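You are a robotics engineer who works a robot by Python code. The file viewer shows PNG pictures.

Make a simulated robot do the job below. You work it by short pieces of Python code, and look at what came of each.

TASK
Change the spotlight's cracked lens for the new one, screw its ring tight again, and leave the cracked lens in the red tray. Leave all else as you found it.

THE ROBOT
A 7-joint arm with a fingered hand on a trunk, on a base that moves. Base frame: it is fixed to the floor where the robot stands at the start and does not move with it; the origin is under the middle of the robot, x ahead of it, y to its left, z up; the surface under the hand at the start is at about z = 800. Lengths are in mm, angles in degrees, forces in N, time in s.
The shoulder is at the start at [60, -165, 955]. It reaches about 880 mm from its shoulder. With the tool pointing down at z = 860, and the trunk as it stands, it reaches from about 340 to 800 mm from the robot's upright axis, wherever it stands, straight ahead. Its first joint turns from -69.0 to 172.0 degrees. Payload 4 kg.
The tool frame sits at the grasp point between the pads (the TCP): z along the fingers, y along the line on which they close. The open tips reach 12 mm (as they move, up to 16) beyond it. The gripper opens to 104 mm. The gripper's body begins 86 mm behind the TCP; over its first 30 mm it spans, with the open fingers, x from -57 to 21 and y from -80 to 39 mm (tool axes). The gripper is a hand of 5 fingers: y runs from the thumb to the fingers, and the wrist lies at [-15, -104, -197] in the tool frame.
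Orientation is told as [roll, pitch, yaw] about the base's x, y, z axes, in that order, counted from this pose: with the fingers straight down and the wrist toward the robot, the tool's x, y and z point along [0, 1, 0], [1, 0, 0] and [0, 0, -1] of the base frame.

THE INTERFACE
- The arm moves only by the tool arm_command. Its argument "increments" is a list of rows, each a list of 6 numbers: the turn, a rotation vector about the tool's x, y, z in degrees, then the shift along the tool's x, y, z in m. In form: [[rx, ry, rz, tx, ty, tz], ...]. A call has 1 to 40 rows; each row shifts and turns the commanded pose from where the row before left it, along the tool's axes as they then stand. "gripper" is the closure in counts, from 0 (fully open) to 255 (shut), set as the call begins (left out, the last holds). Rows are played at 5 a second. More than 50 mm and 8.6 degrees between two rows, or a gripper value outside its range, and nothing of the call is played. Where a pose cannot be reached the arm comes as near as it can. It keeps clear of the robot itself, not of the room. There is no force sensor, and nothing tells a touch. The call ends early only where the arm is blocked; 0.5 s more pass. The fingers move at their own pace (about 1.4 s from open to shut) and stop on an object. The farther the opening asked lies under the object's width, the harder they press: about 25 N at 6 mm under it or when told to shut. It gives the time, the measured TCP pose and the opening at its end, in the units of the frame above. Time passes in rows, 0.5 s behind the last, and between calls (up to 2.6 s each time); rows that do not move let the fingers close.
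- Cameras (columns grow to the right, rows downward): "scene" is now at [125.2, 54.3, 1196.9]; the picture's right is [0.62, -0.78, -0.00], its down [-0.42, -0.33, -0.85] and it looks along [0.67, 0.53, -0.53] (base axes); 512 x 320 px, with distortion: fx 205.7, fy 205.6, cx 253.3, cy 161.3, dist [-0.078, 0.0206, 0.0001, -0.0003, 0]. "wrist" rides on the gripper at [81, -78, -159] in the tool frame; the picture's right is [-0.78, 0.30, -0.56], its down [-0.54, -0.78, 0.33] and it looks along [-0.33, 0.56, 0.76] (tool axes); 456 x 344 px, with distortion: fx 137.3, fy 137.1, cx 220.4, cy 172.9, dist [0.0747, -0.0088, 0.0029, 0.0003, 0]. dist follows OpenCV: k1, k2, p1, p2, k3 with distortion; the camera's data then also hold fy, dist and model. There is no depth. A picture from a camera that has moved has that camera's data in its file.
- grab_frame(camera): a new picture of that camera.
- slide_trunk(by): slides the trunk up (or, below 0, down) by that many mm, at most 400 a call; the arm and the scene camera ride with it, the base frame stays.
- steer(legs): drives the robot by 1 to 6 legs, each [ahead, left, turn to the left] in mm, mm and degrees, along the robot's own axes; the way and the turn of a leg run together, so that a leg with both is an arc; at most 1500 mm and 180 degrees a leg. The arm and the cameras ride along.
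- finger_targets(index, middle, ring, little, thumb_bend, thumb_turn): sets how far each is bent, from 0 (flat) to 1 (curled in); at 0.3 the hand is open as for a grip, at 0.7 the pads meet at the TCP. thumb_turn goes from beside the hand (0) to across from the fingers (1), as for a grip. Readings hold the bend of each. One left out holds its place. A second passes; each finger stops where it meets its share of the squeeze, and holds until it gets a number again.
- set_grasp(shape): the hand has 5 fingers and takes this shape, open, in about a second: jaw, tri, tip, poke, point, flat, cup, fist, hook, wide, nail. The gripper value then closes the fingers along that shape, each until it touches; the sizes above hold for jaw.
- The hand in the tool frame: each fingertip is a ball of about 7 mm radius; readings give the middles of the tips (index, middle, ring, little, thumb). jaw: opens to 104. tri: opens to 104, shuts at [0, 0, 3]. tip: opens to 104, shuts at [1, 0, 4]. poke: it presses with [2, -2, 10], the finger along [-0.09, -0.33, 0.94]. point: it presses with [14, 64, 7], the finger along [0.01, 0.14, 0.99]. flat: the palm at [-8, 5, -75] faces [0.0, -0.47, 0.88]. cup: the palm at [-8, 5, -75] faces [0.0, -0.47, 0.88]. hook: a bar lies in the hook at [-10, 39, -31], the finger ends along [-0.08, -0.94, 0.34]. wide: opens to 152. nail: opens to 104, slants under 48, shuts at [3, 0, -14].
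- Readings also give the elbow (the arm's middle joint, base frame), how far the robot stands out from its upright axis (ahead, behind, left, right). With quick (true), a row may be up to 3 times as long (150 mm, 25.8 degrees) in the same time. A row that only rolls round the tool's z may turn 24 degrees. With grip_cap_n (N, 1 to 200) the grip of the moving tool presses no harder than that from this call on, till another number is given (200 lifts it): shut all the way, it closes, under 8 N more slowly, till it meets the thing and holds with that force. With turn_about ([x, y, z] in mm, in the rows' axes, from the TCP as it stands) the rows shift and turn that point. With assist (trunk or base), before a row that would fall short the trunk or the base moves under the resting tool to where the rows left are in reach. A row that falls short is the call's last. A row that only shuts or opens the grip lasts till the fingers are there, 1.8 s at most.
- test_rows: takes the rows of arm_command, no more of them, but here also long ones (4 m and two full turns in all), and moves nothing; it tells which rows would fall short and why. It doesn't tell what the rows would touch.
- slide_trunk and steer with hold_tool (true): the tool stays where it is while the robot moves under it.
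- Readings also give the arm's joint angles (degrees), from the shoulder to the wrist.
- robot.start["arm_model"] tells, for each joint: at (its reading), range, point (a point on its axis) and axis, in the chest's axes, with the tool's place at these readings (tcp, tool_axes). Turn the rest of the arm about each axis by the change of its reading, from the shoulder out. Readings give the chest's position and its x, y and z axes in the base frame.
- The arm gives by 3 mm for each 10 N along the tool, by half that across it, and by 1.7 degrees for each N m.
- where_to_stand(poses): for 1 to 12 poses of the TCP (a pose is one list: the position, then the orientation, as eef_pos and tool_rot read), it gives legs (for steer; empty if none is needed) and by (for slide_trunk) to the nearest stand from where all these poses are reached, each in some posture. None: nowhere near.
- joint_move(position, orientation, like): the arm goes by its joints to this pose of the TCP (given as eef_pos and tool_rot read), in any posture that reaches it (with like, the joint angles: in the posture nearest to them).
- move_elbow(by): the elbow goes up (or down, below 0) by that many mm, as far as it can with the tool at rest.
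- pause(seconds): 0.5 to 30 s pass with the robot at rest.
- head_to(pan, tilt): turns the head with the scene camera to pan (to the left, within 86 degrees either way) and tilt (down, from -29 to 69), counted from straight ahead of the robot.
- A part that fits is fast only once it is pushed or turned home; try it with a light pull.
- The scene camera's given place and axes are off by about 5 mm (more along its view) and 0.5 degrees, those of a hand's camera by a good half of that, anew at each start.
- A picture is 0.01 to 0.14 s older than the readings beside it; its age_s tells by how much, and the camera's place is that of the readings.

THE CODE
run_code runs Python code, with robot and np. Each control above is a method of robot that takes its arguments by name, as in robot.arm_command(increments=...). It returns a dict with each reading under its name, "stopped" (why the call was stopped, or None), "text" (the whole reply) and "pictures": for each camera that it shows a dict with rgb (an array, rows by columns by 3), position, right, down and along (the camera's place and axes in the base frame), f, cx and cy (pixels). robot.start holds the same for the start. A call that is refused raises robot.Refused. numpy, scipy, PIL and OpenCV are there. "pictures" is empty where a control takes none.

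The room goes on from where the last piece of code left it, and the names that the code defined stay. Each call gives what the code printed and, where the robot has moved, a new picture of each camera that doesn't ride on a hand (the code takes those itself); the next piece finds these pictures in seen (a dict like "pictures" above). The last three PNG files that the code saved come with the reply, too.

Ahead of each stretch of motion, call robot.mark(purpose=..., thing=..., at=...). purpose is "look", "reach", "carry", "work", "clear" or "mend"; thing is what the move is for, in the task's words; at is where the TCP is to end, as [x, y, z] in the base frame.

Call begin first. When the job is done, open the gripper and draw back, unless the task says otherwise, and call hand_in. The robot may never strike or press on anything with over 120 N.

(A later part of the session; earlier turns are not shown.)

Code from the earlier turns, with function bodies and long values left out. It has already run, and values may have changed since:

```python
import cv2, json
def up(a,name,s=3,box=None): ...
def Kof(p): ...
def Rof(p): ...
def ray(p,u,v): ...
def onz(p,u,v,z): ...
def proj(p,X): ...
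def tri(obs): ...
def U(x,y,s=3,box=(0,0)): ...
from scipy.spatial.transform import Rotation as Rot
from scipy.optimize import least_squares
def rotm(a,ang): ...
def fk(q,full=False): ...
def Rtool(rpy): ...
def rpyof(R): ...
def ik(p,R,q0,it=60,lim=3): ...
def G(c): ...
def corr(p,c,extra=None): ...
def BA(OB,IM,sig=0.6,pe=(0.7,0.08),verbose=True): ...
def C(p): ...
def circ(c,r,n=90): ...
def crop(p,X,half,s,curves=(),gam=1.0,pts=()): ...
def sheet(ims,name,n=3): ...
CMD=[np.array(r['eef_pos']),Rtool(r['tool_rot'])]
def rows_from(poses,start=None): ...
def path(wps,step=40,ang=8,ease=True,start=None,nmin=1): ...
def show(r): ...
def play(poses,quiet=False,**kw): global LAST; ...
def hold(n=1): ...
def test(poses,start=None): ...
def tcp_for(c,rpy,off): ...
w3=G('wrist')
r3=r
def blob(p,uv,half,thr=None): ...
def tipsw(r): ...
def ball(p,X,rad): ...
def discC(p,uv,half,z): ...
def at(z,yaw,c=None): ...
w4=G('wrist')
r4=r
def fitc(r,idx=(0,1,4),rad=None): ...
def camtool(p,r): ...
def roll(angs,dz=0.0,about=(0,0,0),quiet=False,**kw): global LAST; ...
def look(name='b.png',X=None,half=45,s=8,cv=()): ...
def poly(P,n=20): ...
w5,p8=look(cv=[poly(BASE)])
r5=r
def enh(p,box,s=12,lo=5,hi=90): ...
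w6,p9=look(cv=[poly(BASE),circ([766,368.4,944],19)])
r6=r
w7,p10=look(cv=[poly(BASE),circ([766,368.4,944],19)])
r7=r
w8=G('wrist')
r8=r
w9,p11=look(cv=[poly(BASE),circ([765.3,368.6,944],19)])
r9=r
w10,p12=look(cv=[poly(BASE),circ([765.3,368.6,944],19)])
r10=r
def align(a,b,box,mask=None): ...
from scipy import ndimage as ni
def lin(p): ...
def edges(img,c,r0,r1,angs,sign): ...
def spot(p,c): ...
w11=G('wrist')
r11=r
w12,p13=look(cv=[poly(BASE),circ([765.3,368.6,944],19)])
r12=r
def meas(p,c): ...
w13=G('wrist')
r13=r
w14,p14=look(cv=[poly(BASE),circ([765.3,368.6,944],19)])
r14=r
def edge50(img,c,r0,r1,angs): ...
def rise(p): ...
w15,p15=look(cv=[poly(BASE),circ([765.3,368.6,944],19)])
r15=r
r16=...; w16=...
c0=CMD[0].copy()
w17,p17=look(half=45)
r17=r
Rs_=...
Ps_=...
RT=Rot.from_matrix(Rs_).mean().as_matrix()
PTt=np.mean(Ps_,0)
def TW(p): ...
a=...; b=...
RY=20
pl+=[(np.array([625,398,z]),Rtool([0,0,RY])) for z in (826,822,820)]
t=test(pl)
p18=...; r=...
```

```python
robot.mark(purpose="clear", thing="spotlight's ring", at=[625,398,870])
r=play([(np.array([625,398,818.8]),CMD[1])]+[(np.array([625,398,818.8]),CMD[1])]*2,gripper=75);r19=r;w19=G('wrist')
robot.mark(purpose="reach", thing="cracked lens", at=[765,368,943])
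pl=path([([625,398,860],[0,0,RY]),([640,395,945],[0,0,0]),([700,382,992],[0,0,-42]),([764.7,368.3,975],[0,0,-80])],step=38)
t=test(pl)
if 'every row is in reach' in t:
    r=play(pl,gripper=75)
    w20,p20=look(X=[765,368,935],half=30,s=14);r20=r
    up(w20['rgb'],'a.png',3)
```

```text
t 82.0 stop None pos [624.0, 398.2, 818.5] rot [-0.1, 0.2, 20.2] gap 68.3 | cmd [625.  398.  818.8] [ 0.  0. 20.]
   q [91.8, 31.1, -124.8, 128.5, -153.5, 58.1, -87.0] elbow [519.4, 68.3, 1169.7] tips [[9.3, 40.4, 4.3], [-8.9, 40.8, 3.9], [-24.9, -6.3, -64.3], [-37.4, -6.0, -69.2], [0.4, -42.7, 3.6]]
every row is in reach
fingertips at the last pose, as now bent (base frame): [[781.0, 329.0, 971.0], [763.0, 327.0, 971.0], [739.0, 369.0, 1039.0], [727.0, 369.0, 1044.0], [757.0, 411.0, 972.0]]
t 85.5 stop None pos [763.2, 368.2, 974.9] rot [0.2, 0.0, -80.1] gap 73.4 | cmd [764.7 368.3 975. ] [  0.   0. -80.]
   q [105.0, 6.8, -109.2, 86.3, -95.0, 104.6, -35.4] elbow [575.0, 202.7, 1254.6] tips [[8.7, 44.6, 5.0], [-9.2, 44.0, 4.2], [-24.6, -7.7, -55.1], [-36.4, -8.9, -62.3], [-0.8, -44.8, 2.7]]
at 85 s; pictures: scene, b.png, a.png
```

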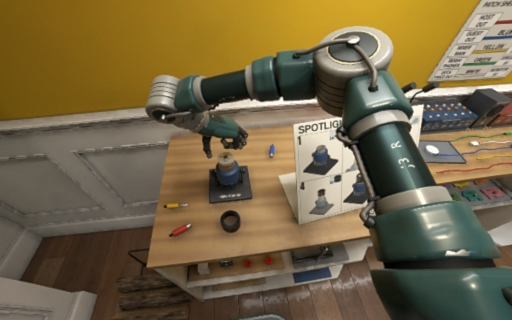

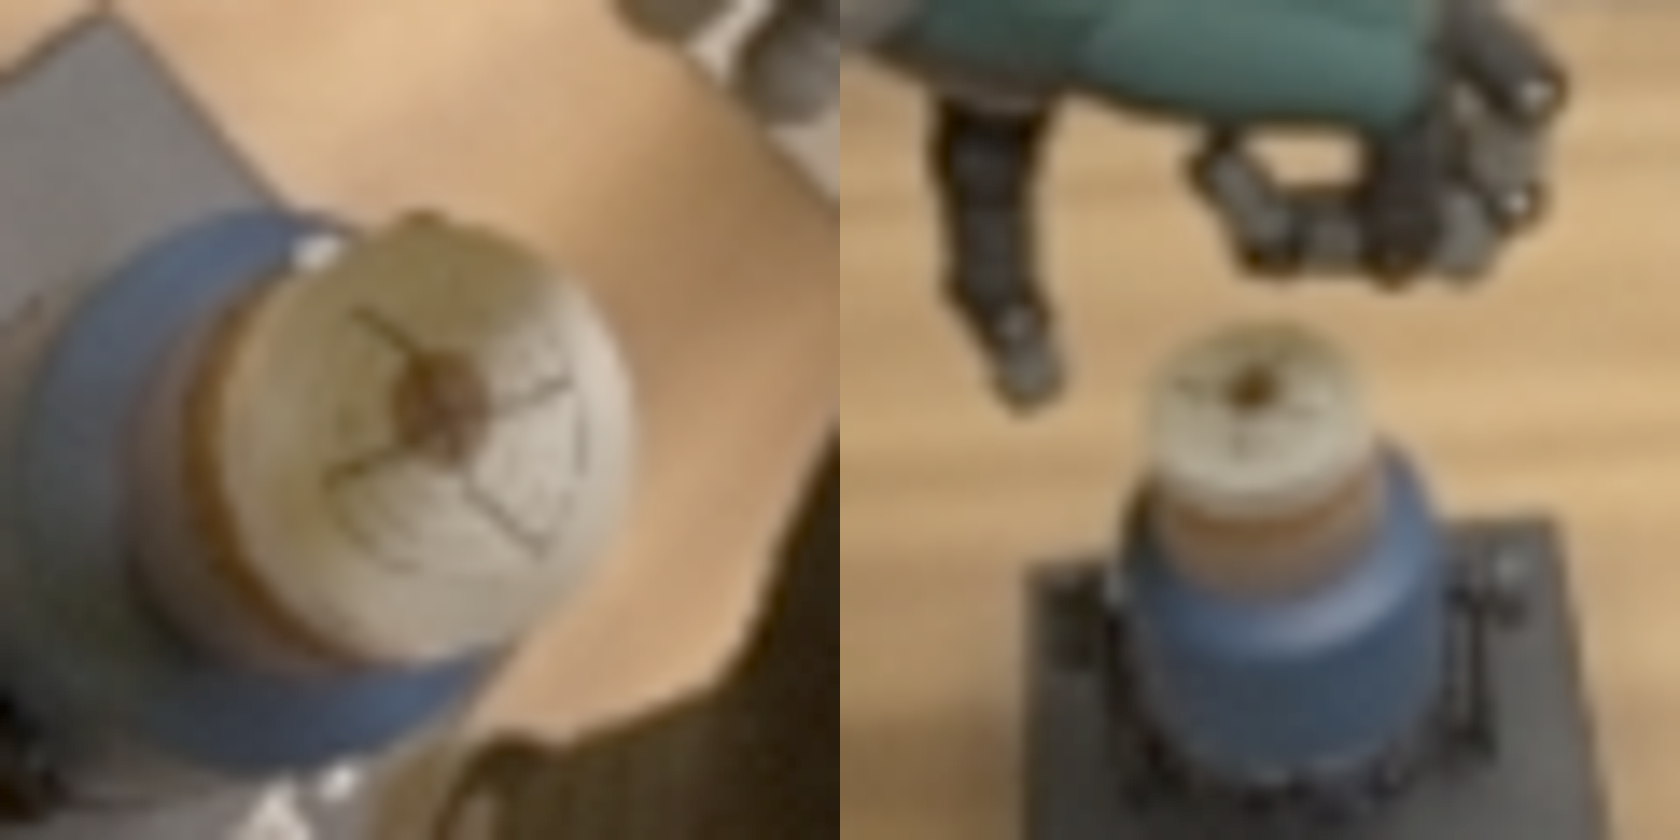

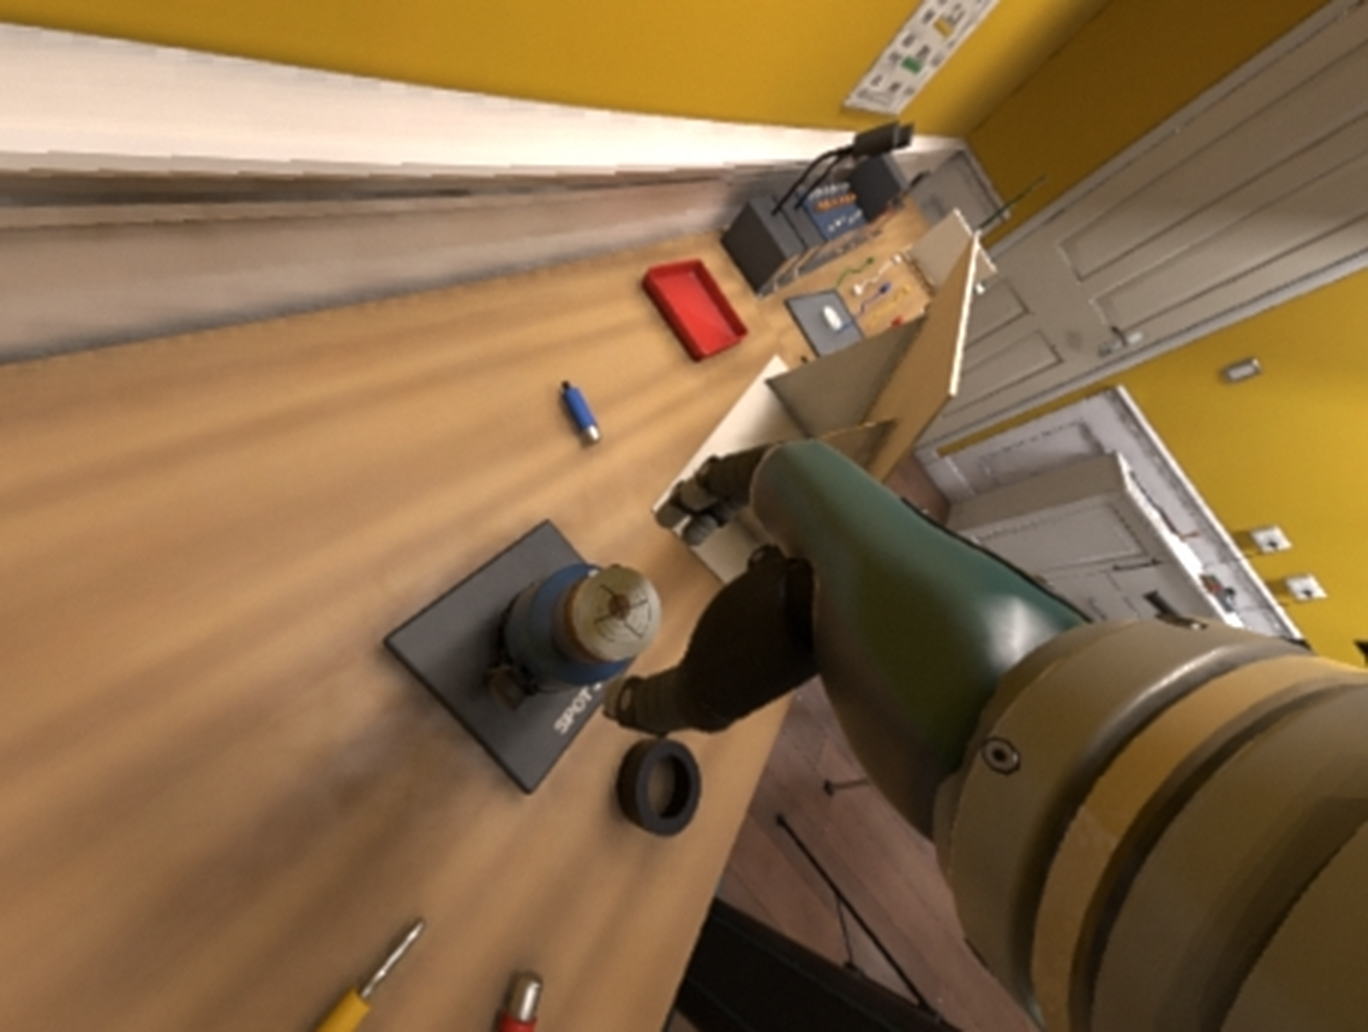

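```python
def GA(c,n=8):
    ps=[G(c) for _ in range(n)];q=dict(ps[0]);q['rgb']=np.mean([p['rgb'] for p in ps],0).round().astype(np.uint8)
    q['position']=np.mean([p['position'] for p in ps],0);return q
w20=GA('wrist');p20=GA('scene')
ax=[764.7,368.3]
cv=[circ(ax+[942],24),circ(ax+[933],24),circ(ax+[925],24),circ(ax+[905],24)]
X=[765,368,932]
sheet([crop(w20,X,26,16,[],0.8)[0],crop(w20,X,26,16,cv,0.8)[0]],'a.png')
sheet([crop(p20,X,16,18,[],0.8)[0],crop(p20,X,16,18,cv,0.8)[0],crop(p18,X,16,18,cv,0.8)[0]],'b.png')
sheet([crop(w17,X,26,16,[],0.8)[0],crop(w17,X,26,16,cv,0.8)[0]],'c.png')
```

```text
at 85 s; pictures: a.png, b.png, c.png
```

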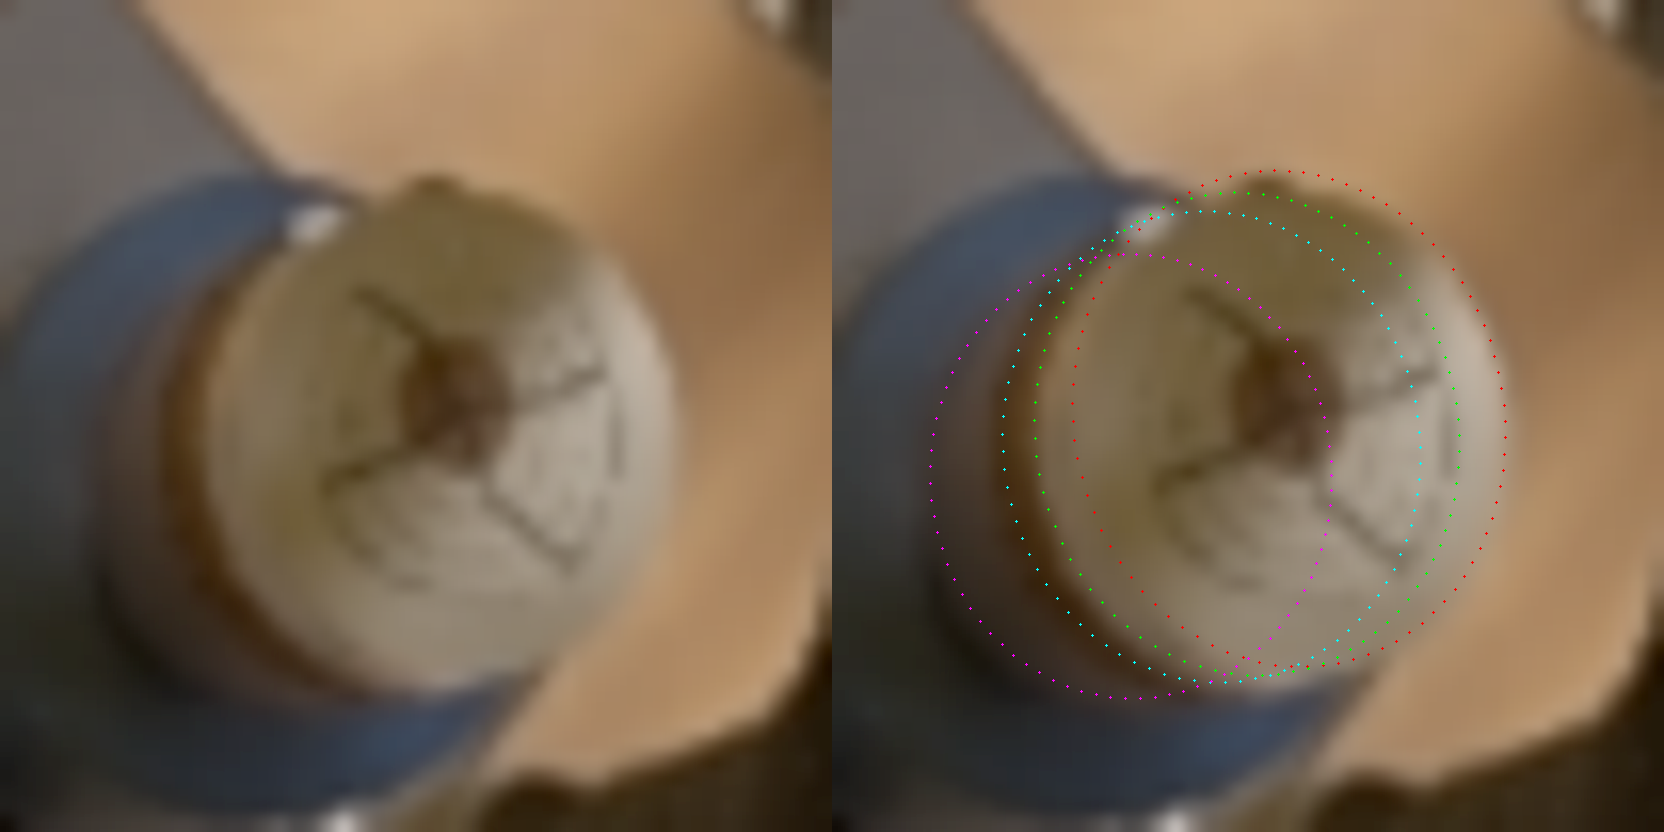

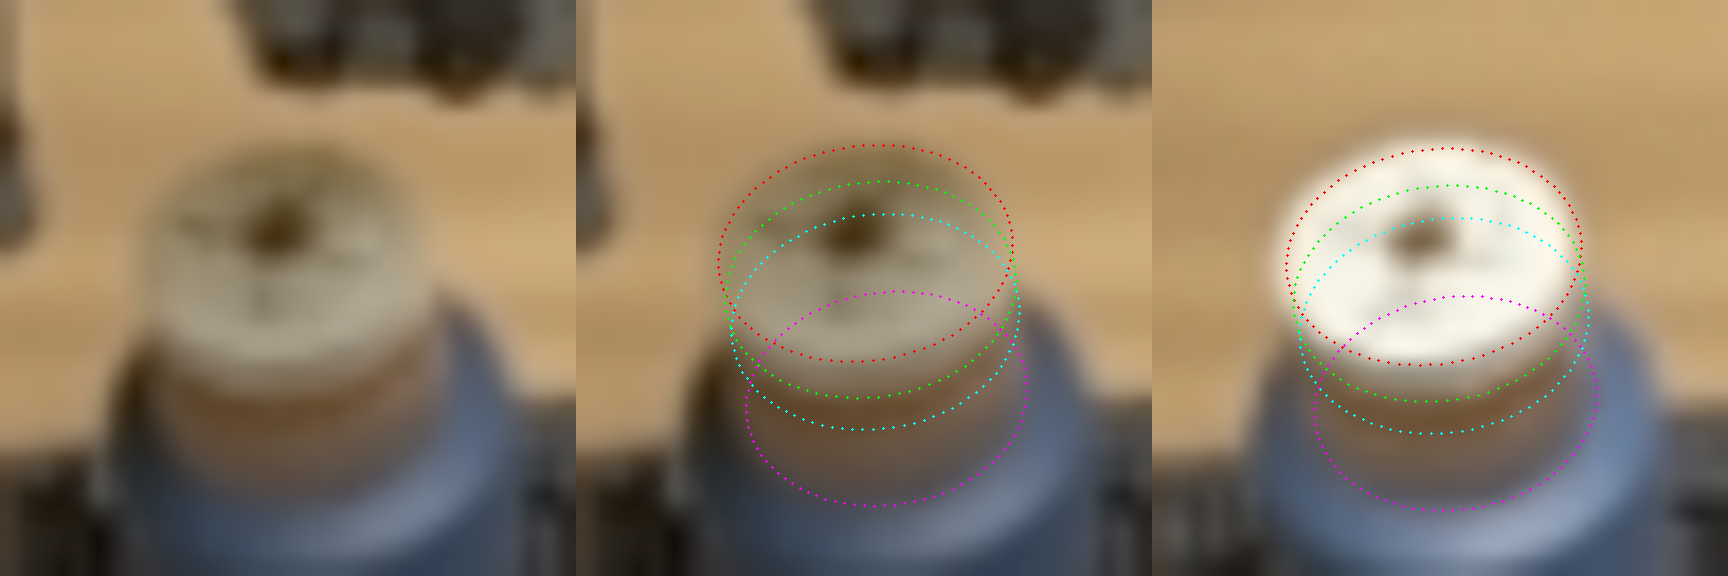

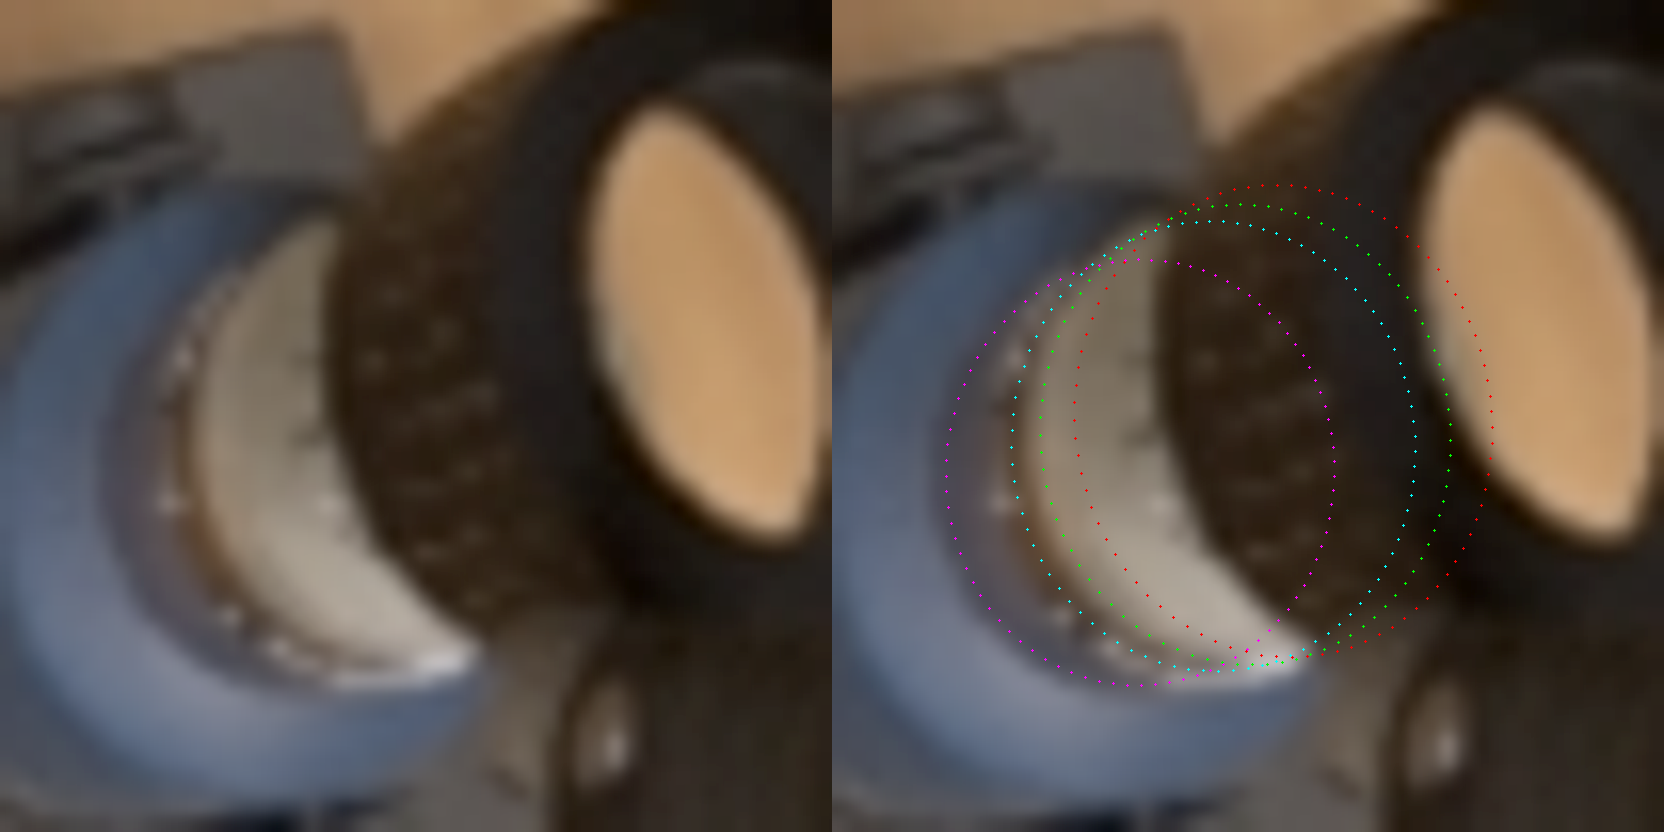

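```python
def hull_pts(P,circles,n=120):
    uv=np.vstack([proj(P,circ(c,r_,n)) for c,r_ in circles]).astype(np.float32)
    return cv2.convexHull(uv)[:,0]
def sdist(h,pts): return np.array([cv2.pointPolygonTest(h.reshape(-1,1,2),(float(a),float(b)),True) for a,b in pts])
def coledges(p,c,r0,r1,angs,wts=(1,1,1),sm=4):
    a=p['rgb'].astype(float);out=[]
    for an in angs:
        d=np.array([np.cos(an),np.sin(an)]);t=np.arange(r0,r1,0.1);Q=c+t[:,None]*d
        v=np.array([ni.gaussian_filter1d(ni.map_coordinates(a[...,k],[Q[:,1],Q[:,0]],order=3),sm) for k in range(3)])
        g=np.linalg.norm(np.gradient(v,axis=1)*np.array(wts)[:,None],axis=0);out.append(Q[np.argmax(g[3:-3])+3])
    return np.array(out)
P=C(TW(w20))
c=proj(C(w20),[764.7,369,938])[0]
E=coledges(w20,c,12.5,18,np.radians(np.r_[np.linspace(-75,15,14),np.linspace(60,210,22)]),wts=(.5,.5,1.5))
Eo=np.array(r20['eef_pos']);Ro=Rtool(r20['tool_rot'])
for zt in (31,33,35):
    s=least_squares(lambda x:sdist(hull_pts(P,[([x[0],x[1],zt+.5],x[2]),([x[0],x[1],zt+8.5],x[2])]),E),[0,0,24],diff_step=None,x_scale=1,jac='3-point',loss='soft_l1',f_scale=.3) if False else None
def fit(fun,x0,eps=0.2,it=12):
    x=np.array(x0,float)
    for _ in range(it):
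        f=fun(x);J=np.array([(fun(x+eps*e)-fun(x-eps*e))/(2*eps) for e in np.eye(len(x))]).T
        wg=1/np.sqrt(1+(f/0.35)**2);x=x-np.linalg.lstsq(J*wg[:,None],f*wg,rcond=None)[0]
    return x,np.median(np.abs(fun(x)))
for zt in (31,33,35):
    x,e=fit(lambda x:sdist(hull_pts(P,[([x[0],x[1],zt+.5],x[2]),([x[0],x[1],zt+8.5],x[2])]),E),[0,0,24]);print(zt,x,e,Eo+Ro@[x[0],x[1],zt])
Ps=C(p18);cs=proj(Ps,[764.7,368.3,938])[0]
E2=coledges(p18,cs,4,10.5,np.radians(np.linspace(170,360,24)),wts=(.3,.3,1.5))
for zt in (940,942,944):
    x,e=fit(lambda x:sdist(hull_pts(Ps,[([x[0],x[1],zt-.5],x[2]),([x[0],x[1],zt-8.5],x[2])]),E2),[765,368,24]);print(zt,x,e)
im,(x0,y0)=crop(w20,[765,368,932],26,16,[],0.8)
for a in (E-[x0,y0]+.5)*16: cv2.circle(im,(int(a[0]),int(a[1])),2,(255,0,0),-1)
sheet([im],'a.png')
```

```text
31 [ 0.9  -1.81 24.01] 0.1242301423171791 [763.88 370.16 943.9 ]
33 [ 0.09 -1.01 24.27] 0.12586843768984798 [763.23 369.23 941.9 ]
35 [-0.73 -0.2  24.53] 0.1273116299567768 [762.57 368.3  939.9 ]
940 [769.01 369.15  23.9 ] 0.07899198812846883
942 [767.14 369.37  23.8 ] 0.07904574215362627
944 [765.26 369.59  23.69] 0.07911502696879145
at 85 s; pictures: a.png
```

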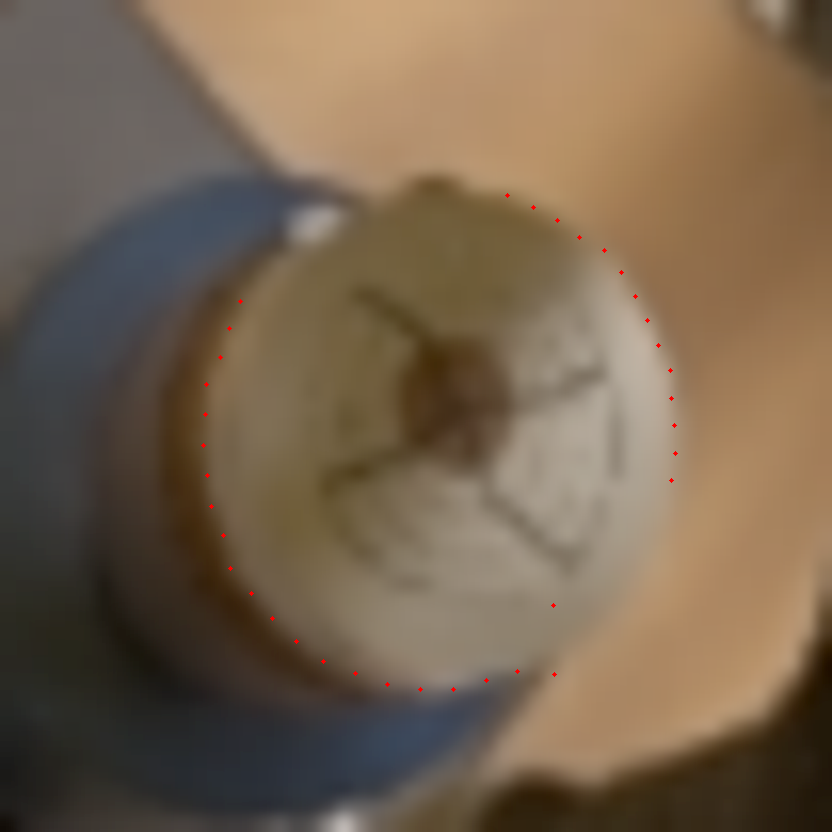

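```python
r=play(path([([764.9,369.7,943.3],[0,0,-80])],step=12),gripper=100)
w21=GA('wrist',4);p21=GA('scene',4);r21=r
P=C(TW(w21));c=proj(P,[0,0,4])[0]
E=coledges(w21,c,14.5,21,np.radians(np.r_[np.linspace(-80,10,14),np.linspace(130,230,16)]),wts=(.5,.5,1.5))
for zt in (-2,0,2):
    x,e=fit(lambda x:sdist(hull_pts(P,[([x[0],x[1],zt+.5],x[2]),([x[0],x[1],zt+8.5],x[2])]),E),[0,0,24]);print(zt,x,e)
Tt=np.array(r['fingertips'])
cv=[circ([0,0,0],24),circ([0,0,9],24),circ([0,0,17],24)]
a=crop(TW(w21),[0,0,5],34,13,cv+[ball(TW(w21),Tt[i],7) for i in (0,1,4)],0.7)[0]
T=tipsw(r)
b=crop(p21,[765,368,940],20,22,[circ([764.5,369.5,943],24),circ([764.5,369.5,934],24)]+[ball(p21,T[i],7) for i in (0,1,4)],0.7)[0]
sheet([a,b],'a.png')
```

```text
t 86.5 stop None pos [764.5, 370.1, 942.2] rot [0.1, 0.1, -80.1] gap 61.7 | cmd [764.9 369.7 943.3] [  0.   0. -80.]
   q [101.9, 5.9, -111.0, 85.5, -96.9, 102.5, -34.0] elbow [581.9, 203.3, 1237.6] tips [[8.9, 38.2, 4.3], [-8.4, 38.2, 3.9], [-24.0, -7.0, -55.8], [-36.0, -8.2, -62.7], [-0.1, -39.5, 2.7]]
-2 [ 0.06 -0.35 24.02] 0.10700824495823674
0 [-0.95  0.63 24.35] 0.10184743044316563
2 [-1.95  1.6  24.68] 0.10158045055235375
at 87 s; pictures: scene, a.png
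```

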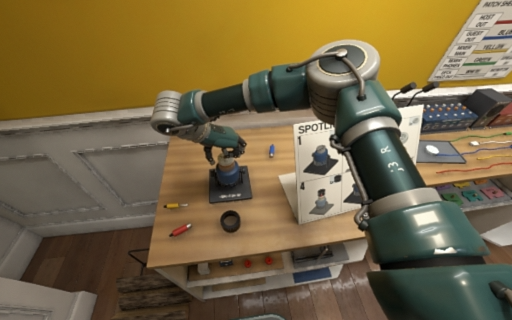

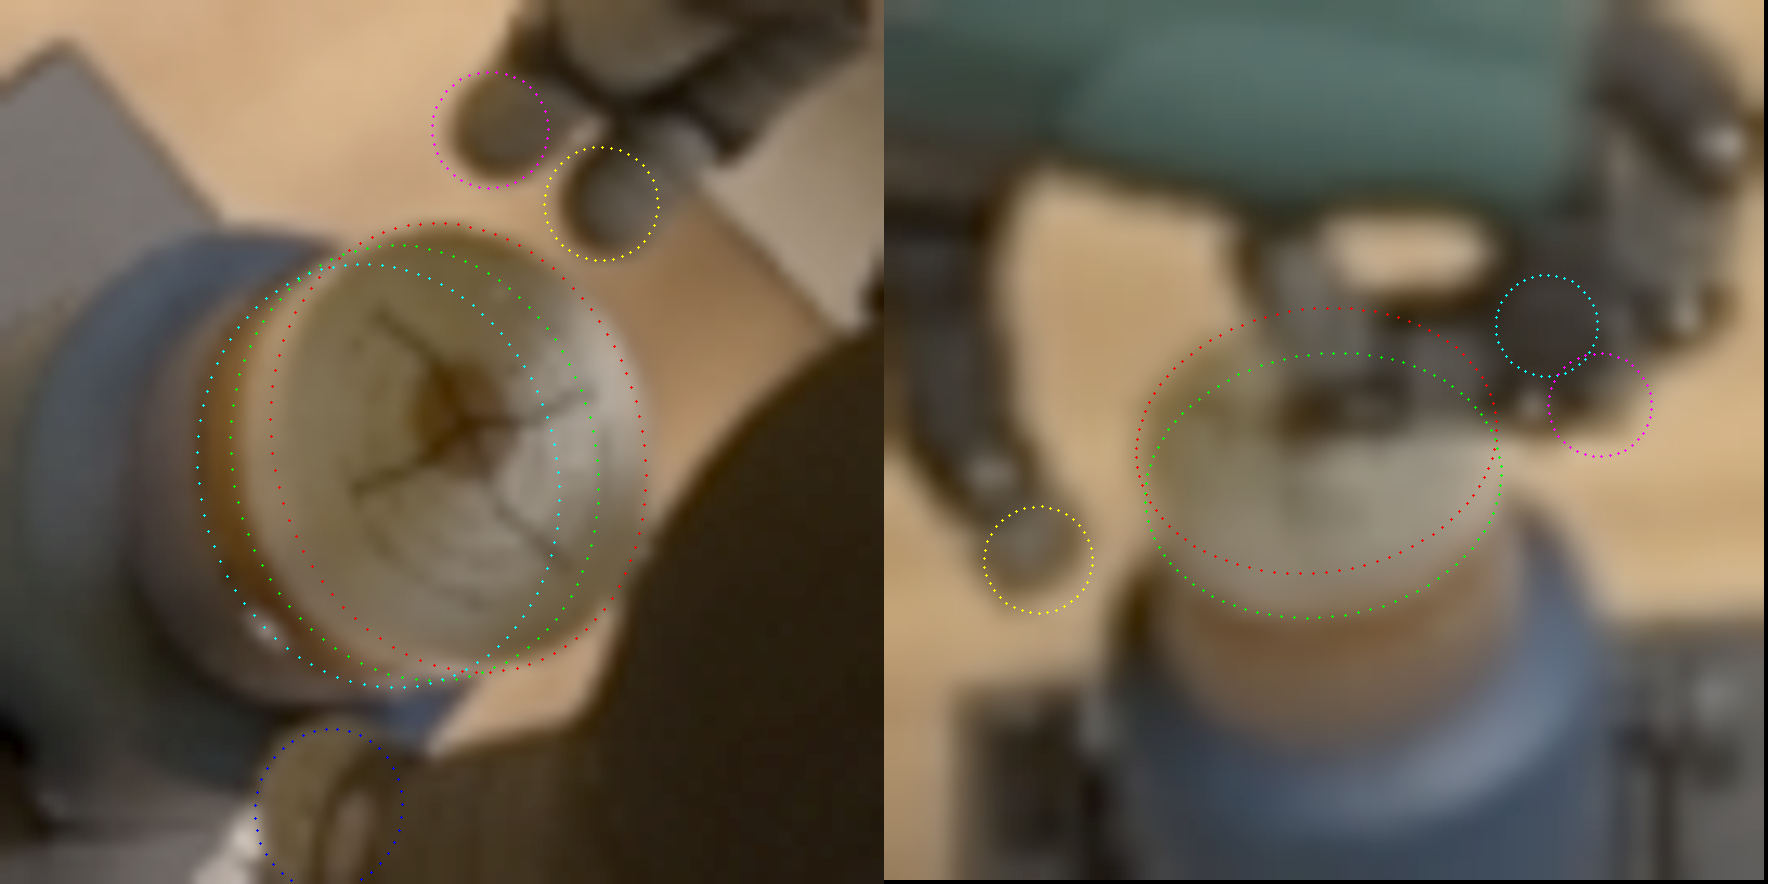

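```python
r=play([(CMD[0]+[0,0,1.3],CMD[1])]*5,gripper=255,grip_cap_n=7)
w22=GA('wrist',4);r22=r;print(fitc(r))
Tt=np.array(r['fingertips'])
a=crop(TW(w22),[0,0,5],34,13,cv+[ball(TW(w22),Tt[i],7) for i in (0,1,4)],0.7)[0]
sheet([a,crop(TW(w22),[0,0,5],34,13,[],0.7)[0]],'a.png')
```

```text
t 88.0 stop None pos [764.4, 368.8, 944.9] rot [0.1, 0.1, -80.1] gap 42.5 | cmd [764.9 369.7 944.6] [  0.   0. -80.]
   q [102.1, 6.1, -110.9, 85.7, -96.8, 102.6, -34.1] elbow [579.1, 203.4, 1238.7] tips [[8.6, 28.6, 4.1], [-8.7, 27.8, 3.1], [-24.8, -6.5, -57.7], [-35.9, -7.7, -62.8], [0.0, -29.2, 2.8]]
(array([765.66, 368.87,  29.38]), array([940.77, 941.74, 942.15]))
at 88 s; pictures: scene, a.png
```

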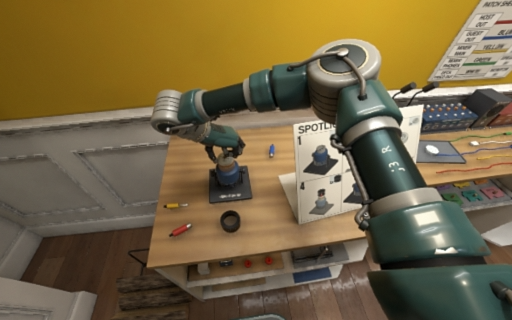

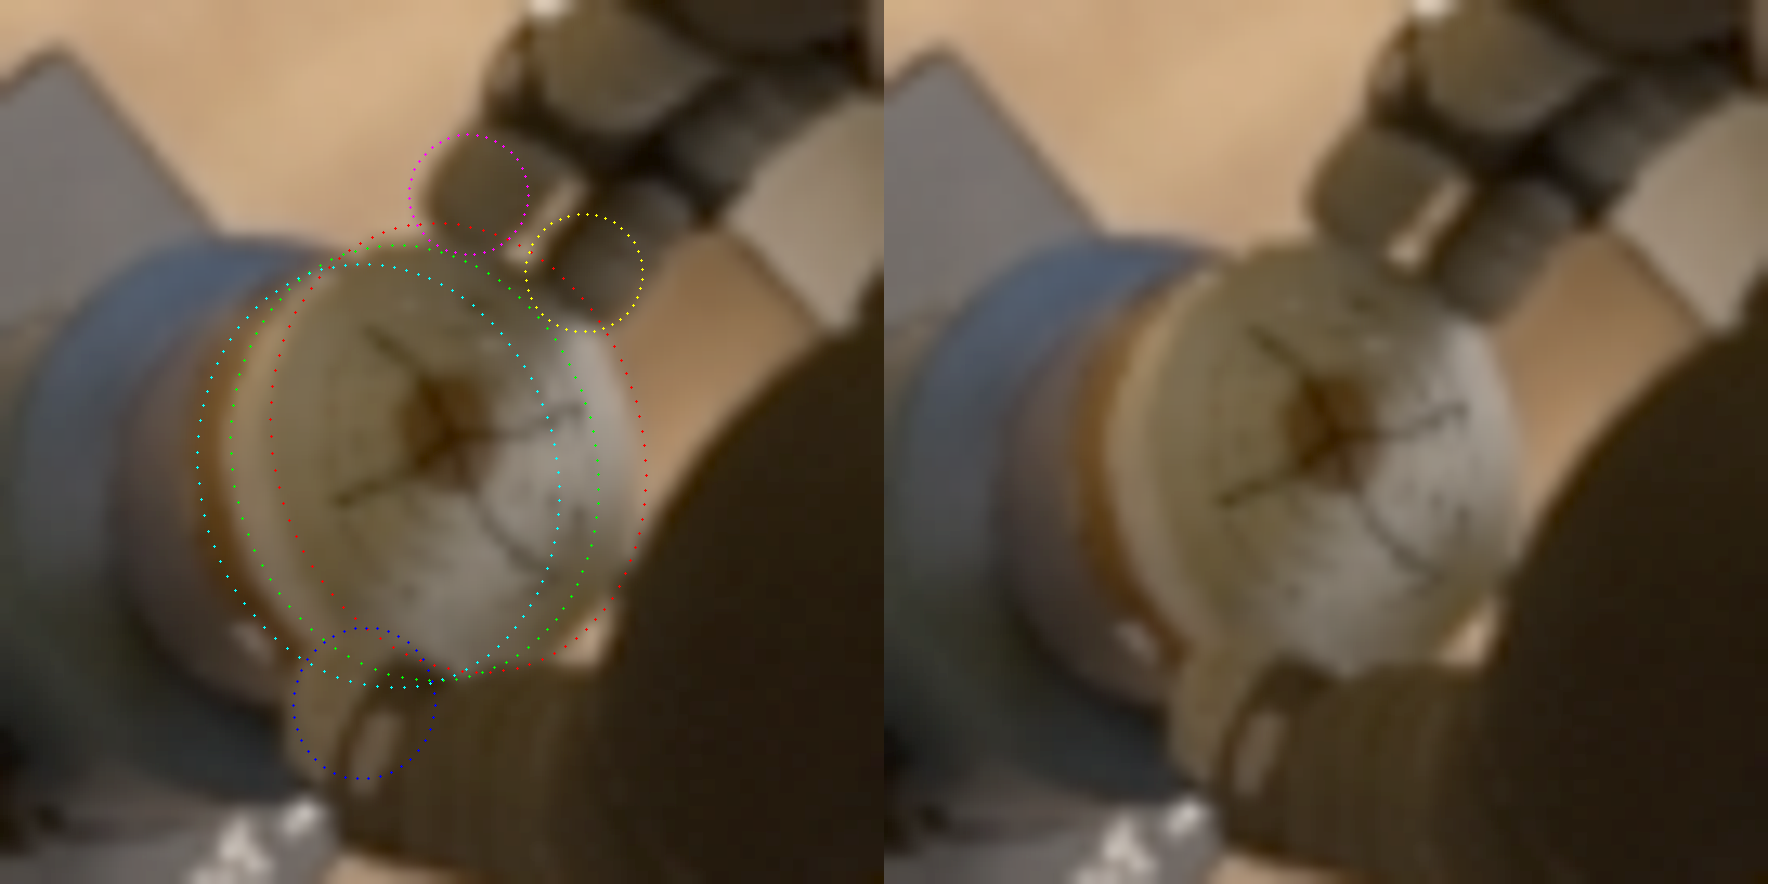

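```python
robot.mark(purpose="carry", thing="cracked lens", at=[860,-105,815])
c0=CMD[0].copy()
r=play([(c0+[0,0,dz],CMD[1]) for dz in (2,6,12,20,32,45)])
w23=GA('wrist',4);p23=GA('scene',4);r23=r;print(fitc(r))
cvf=[circ([764.7,368.3,934],24),circ([764.7,368.3,926],24)]
sheet([crop(TW(w23),[0,0,15],40,11,cv,0.7)[0],crop(p23,[765,368,955],20,22,cvf,0.7)[0]],'a.png')
```

```text
t 89.6 stop None pos [763.9, 370.0, 990.0] rot [0.1, 0.1, -80.1] gap 33.9 | cmd [764.9 369.7 989.6] [  0.   0. -80.]
   q [106.2, 6.9, -108.2, 85.9, -94.1, 105.7, -36.3] elbow [573.1, 199.1, 1263.6] tips [[8.7, 22.9, 3.5], [-8.6, 24.2, 4.2], [-25.4, -5.0, -64.5], [-37.0, -4.9, -71.3], [-0.1, -25.2, 2.9]]
(array([762.2 , 369.76,  25.2 ]), array([986.48, 985.74, 987.14]))
at 90 s; pictures: scene, a.png
```

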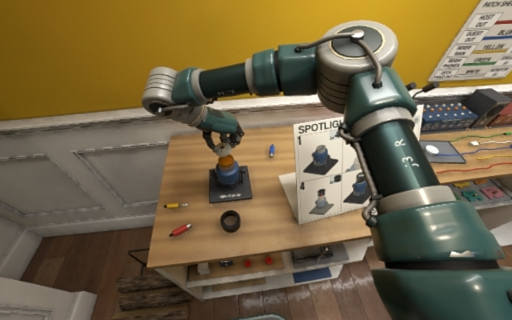

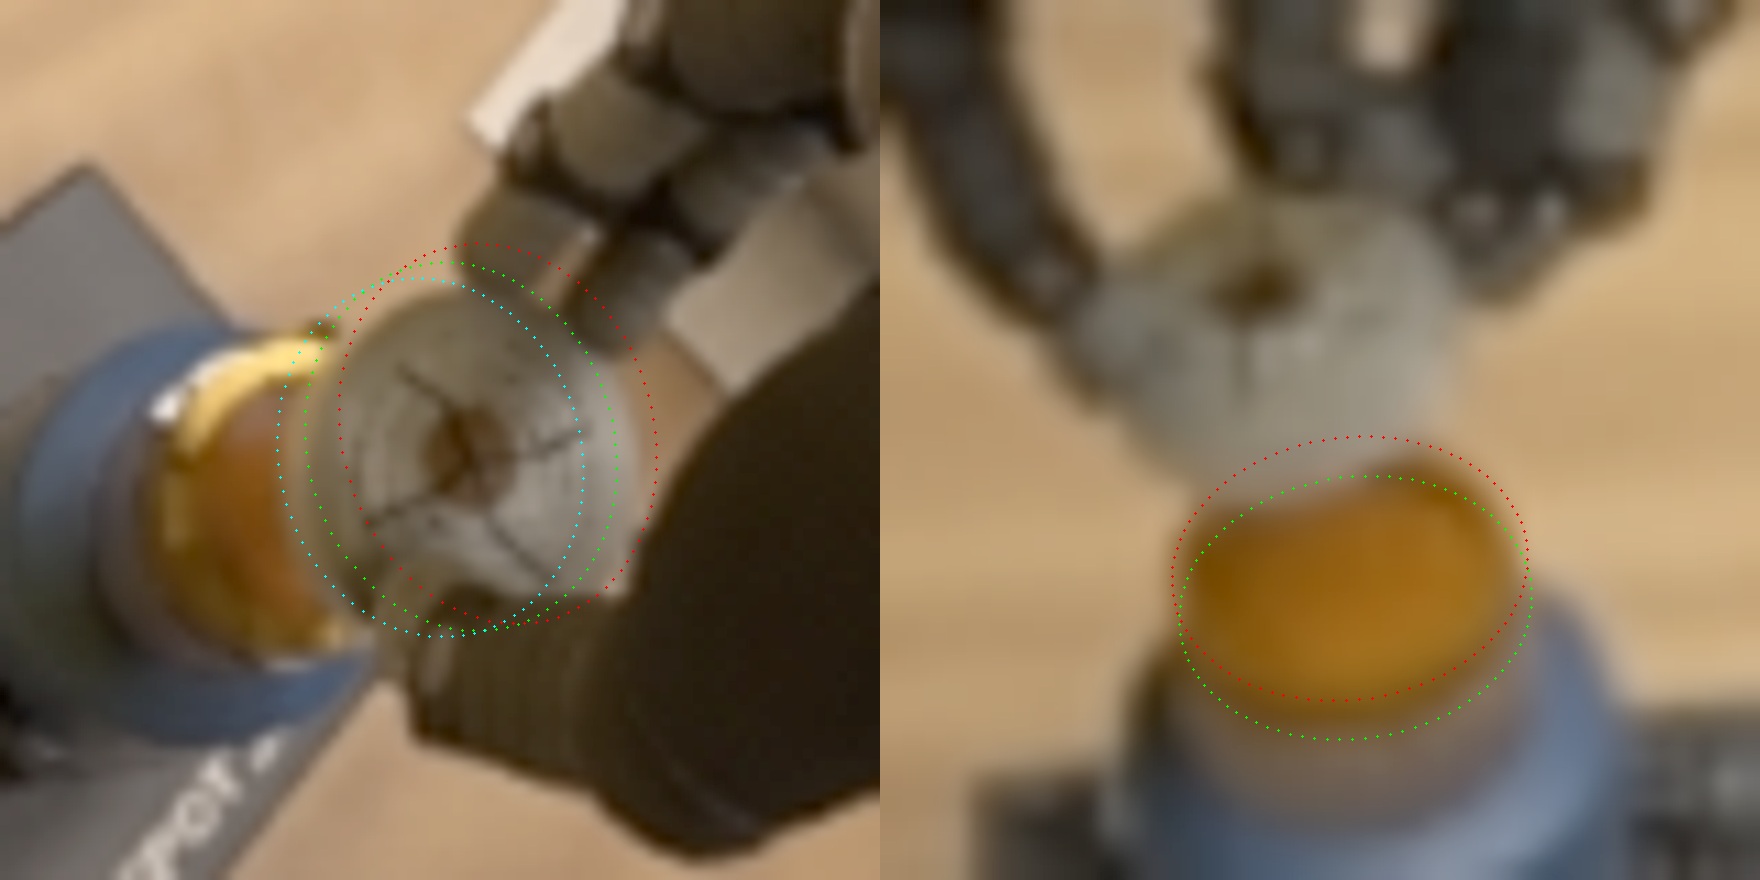

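```python
sheet([crop(TW(w22),[0,0,5],26,18,[],0.7)[0],crop(TW(w23),[0,0,5],26,18,[],0.7)[0]],'a.png')
print(crop(TW(w23),[0,0,5],26,18)[1])
T=tipsw(r23)
im,o=crop(p23,[765,368,980],18,24,[ball(p23,T[i],7) for i in (0,1,4)],0.7);print(o)
sheet([crop(p23,[765,368,980],18,24,[],0.9)[0],im],'b.png')
print(r23['bend'],r22['bend'])
```

```text
(191, 173)
(206, 130)
[0.57, 0.57, 1.0, 1.0, 0.57, 1.0] [0.54, 0.54, 0.97, 0.98, 0.54, 1.0]
at 90 s; pictures: a.png, b.png
```

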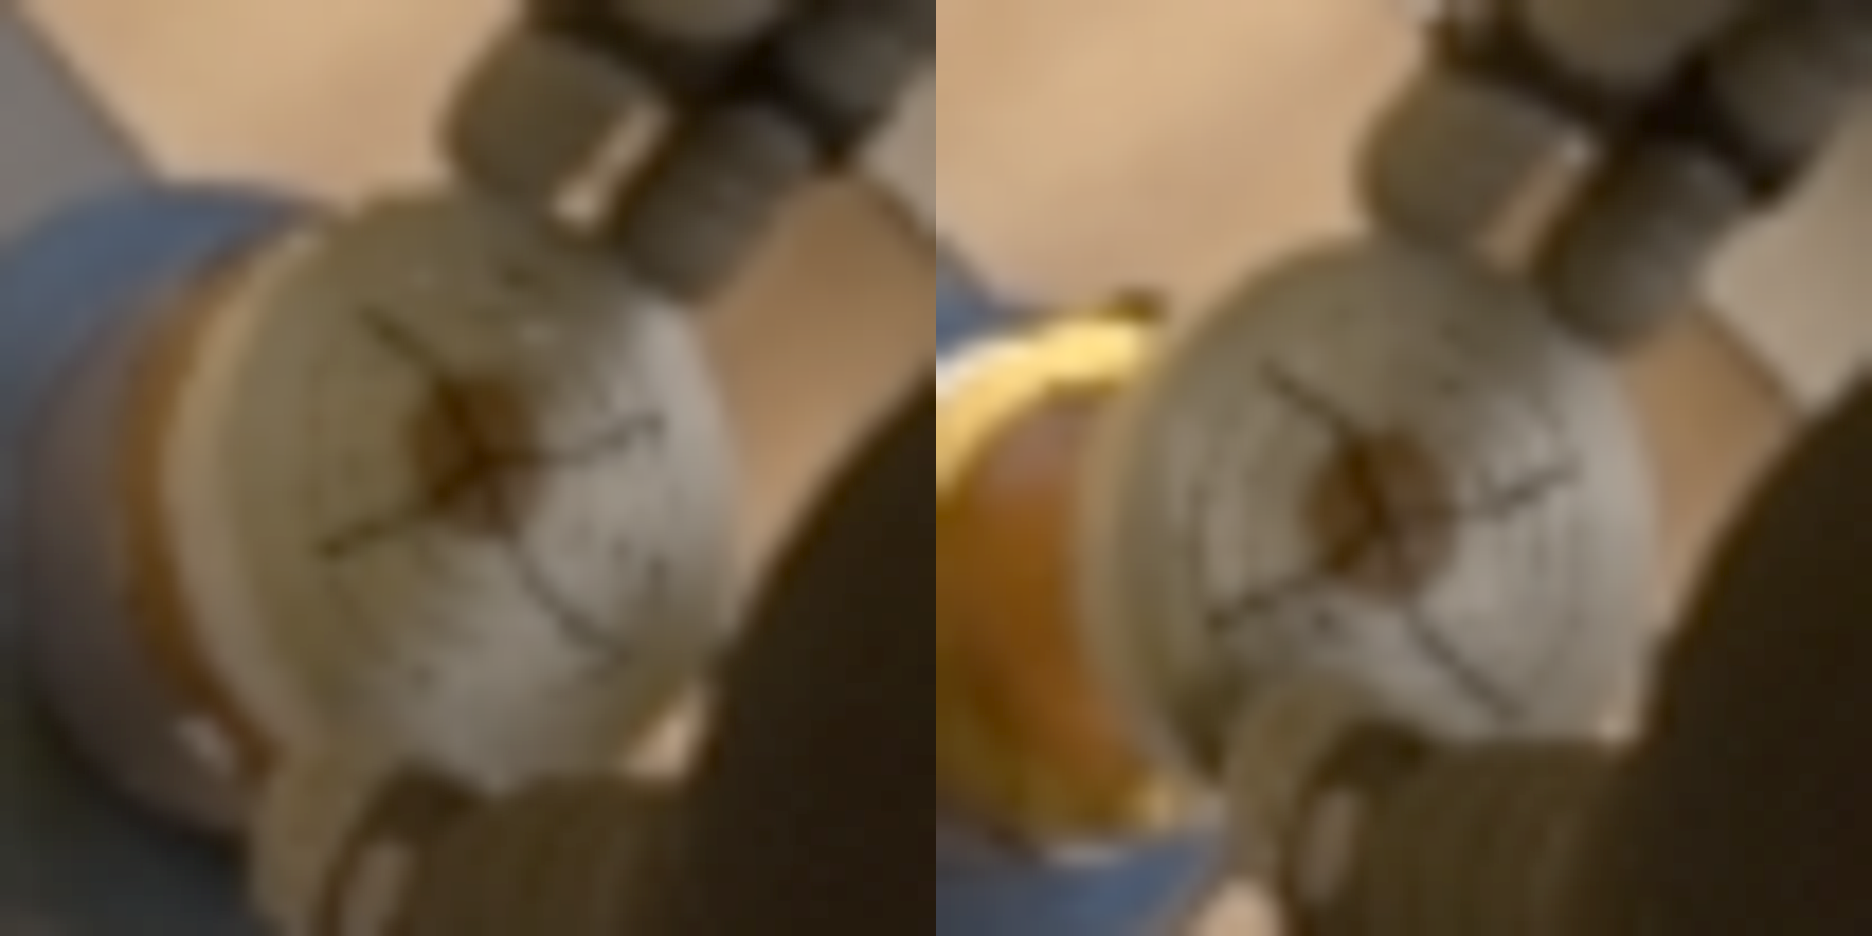

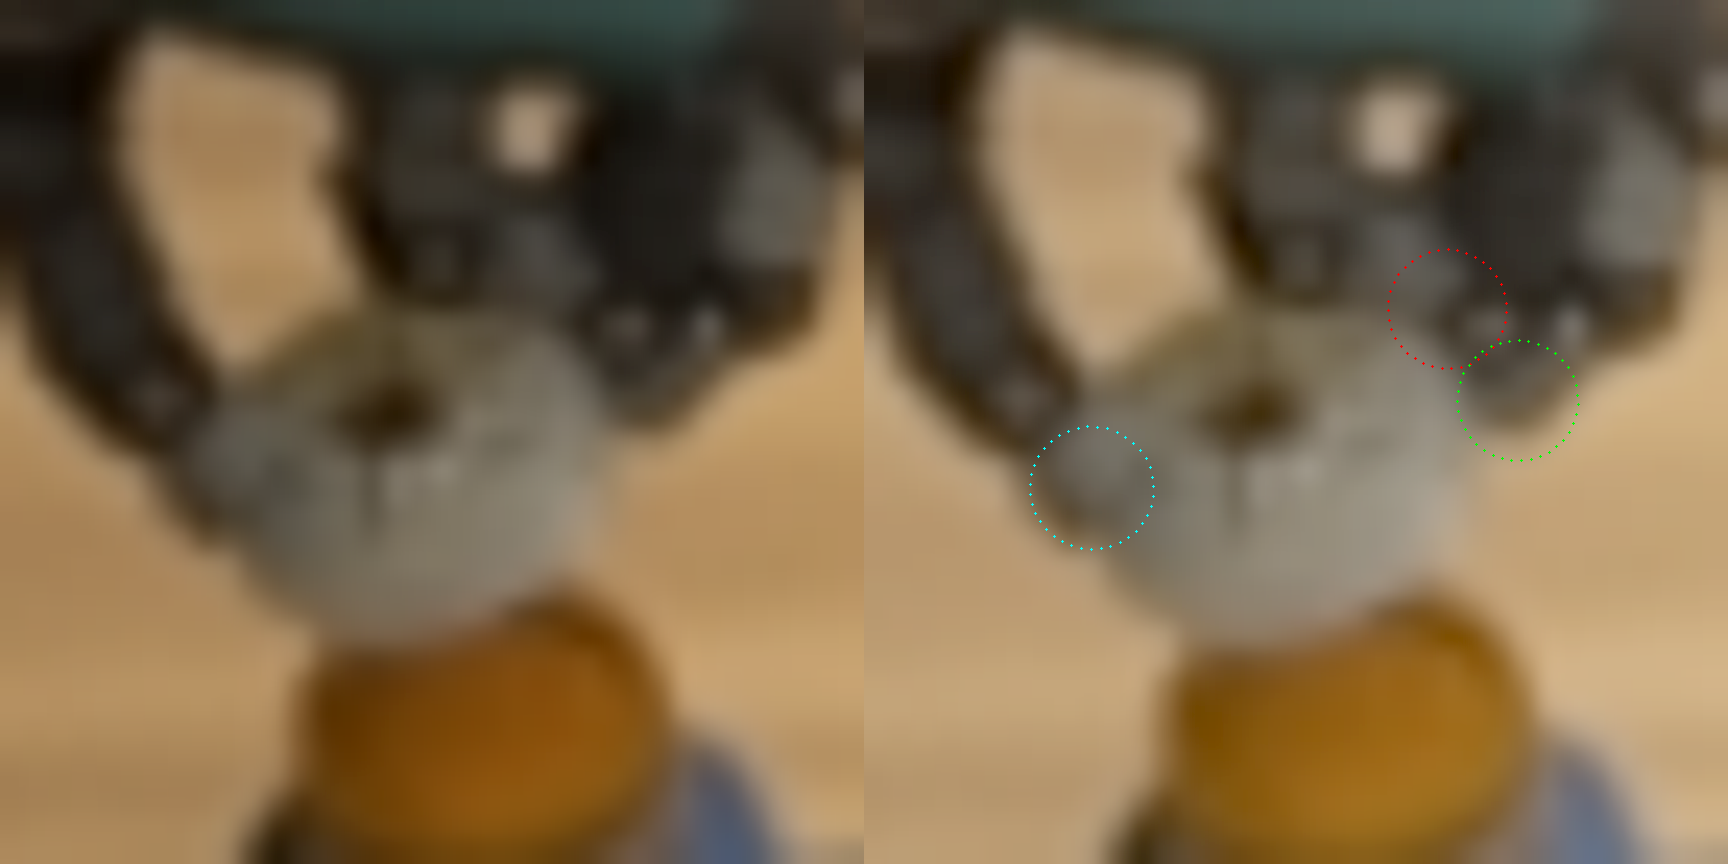

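```python
P22=C(TW(w22));P23=C(TW(w23))
f22=[(362,315),(660,422),(630,665),(325,552),(475,460)];f23=[(329,370),(642,472),(586,718),(274,628),(444,517)]
c=proj(P22,[0,0,5])[0]
E22=coledges(w22,c,14,20,np.radians(np.r_[np.linspace(-30,10,8),np.linspace(140,235,16)]),wts=(.5,.5,1.5))
for zt in (-1,0,1,2,3):
    x,e=fit(lambda x:sdist(hull_pts(P22,[([x[0],x[1],zt+.5],x[2]),([x[0],x[1],zt+8.5],x[2])]),E22),[0,0,24]);print(zt,x,e)
zt=1.0
x,e=fit(lambda x:sdist(hull_pts(P22,[([x[0],x[1],zt+.5],x[2]),([x[0],x[1],zt+8.5],x[2])]),E22),[0,0,24])
c22=np.array([x[0],x[1],zt]);F=np.array([onz(P22,*U(*a,18,(191,173)),zt) for a in f22])-c22
uv=np.array([U(*a,18,(191,173)) for a in f23])
P23s=C(p23);R23=Rtool(r23['tool_rot']);E23=np.array(r23['eef_pos'])
def res(y):
    Rm=Rot.from_rotvec(y[3:],degrees=True).as_matrix();X=F@Rm.T+y[:3]
    return np.r_[(proj(P23,X)-uv).ravel()]
s=least_squares(res,np.r_[c22,0,0,0]);print(s.x,s.fun)
y=s.x;Rm=Rot.from_rotvec(y[3:],degrees=True).as_matrix()
for t_ in np.array(r23['fingertips'])[[0,1,4]]:
    l=Rm.T@(t_-y[:3]);print('r',np.hypot(*l[:2]).round(1),'depth under top',l[2].round(1))
cvl=[circ([0,0,0],24)@Rm.T+y[:3],circ([0,0,9],24)@Rm.T+y[:3]]
sheet([crop(TW(w23),[0,0,5],26,16,cvl,0.7)[0],crop(p23,[765,368,980],18,24,[a@R23.T+E23 for a in cvl],0.7)[0]],'a.png')
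```

```text
-1 [ 0.16 -2.01 24.31] 0.11747121313586754
0 [-0.34 -1.54 24.48] 0.1184446465743719
1 [-0.84 -1.07 24.64] 0.1195392047245685
2 [-1.34 -0.6  24.81] 0.12064762185091957
3 [-1.84 -0.13 24.97] 0.12173395500729095
[  0.27  -6.68   1.07 -11.93   2.4   -1.95] [ 0.13  0.15  0.   -0.28  0.04  0.21  0.02 -0.19 -0.19  0.11]
r 29.6 depth under top 8.8
r 31.0 depth under top 9.0
r 18.5 depth under top -2.0
at 90 s; pictures: a.png
```

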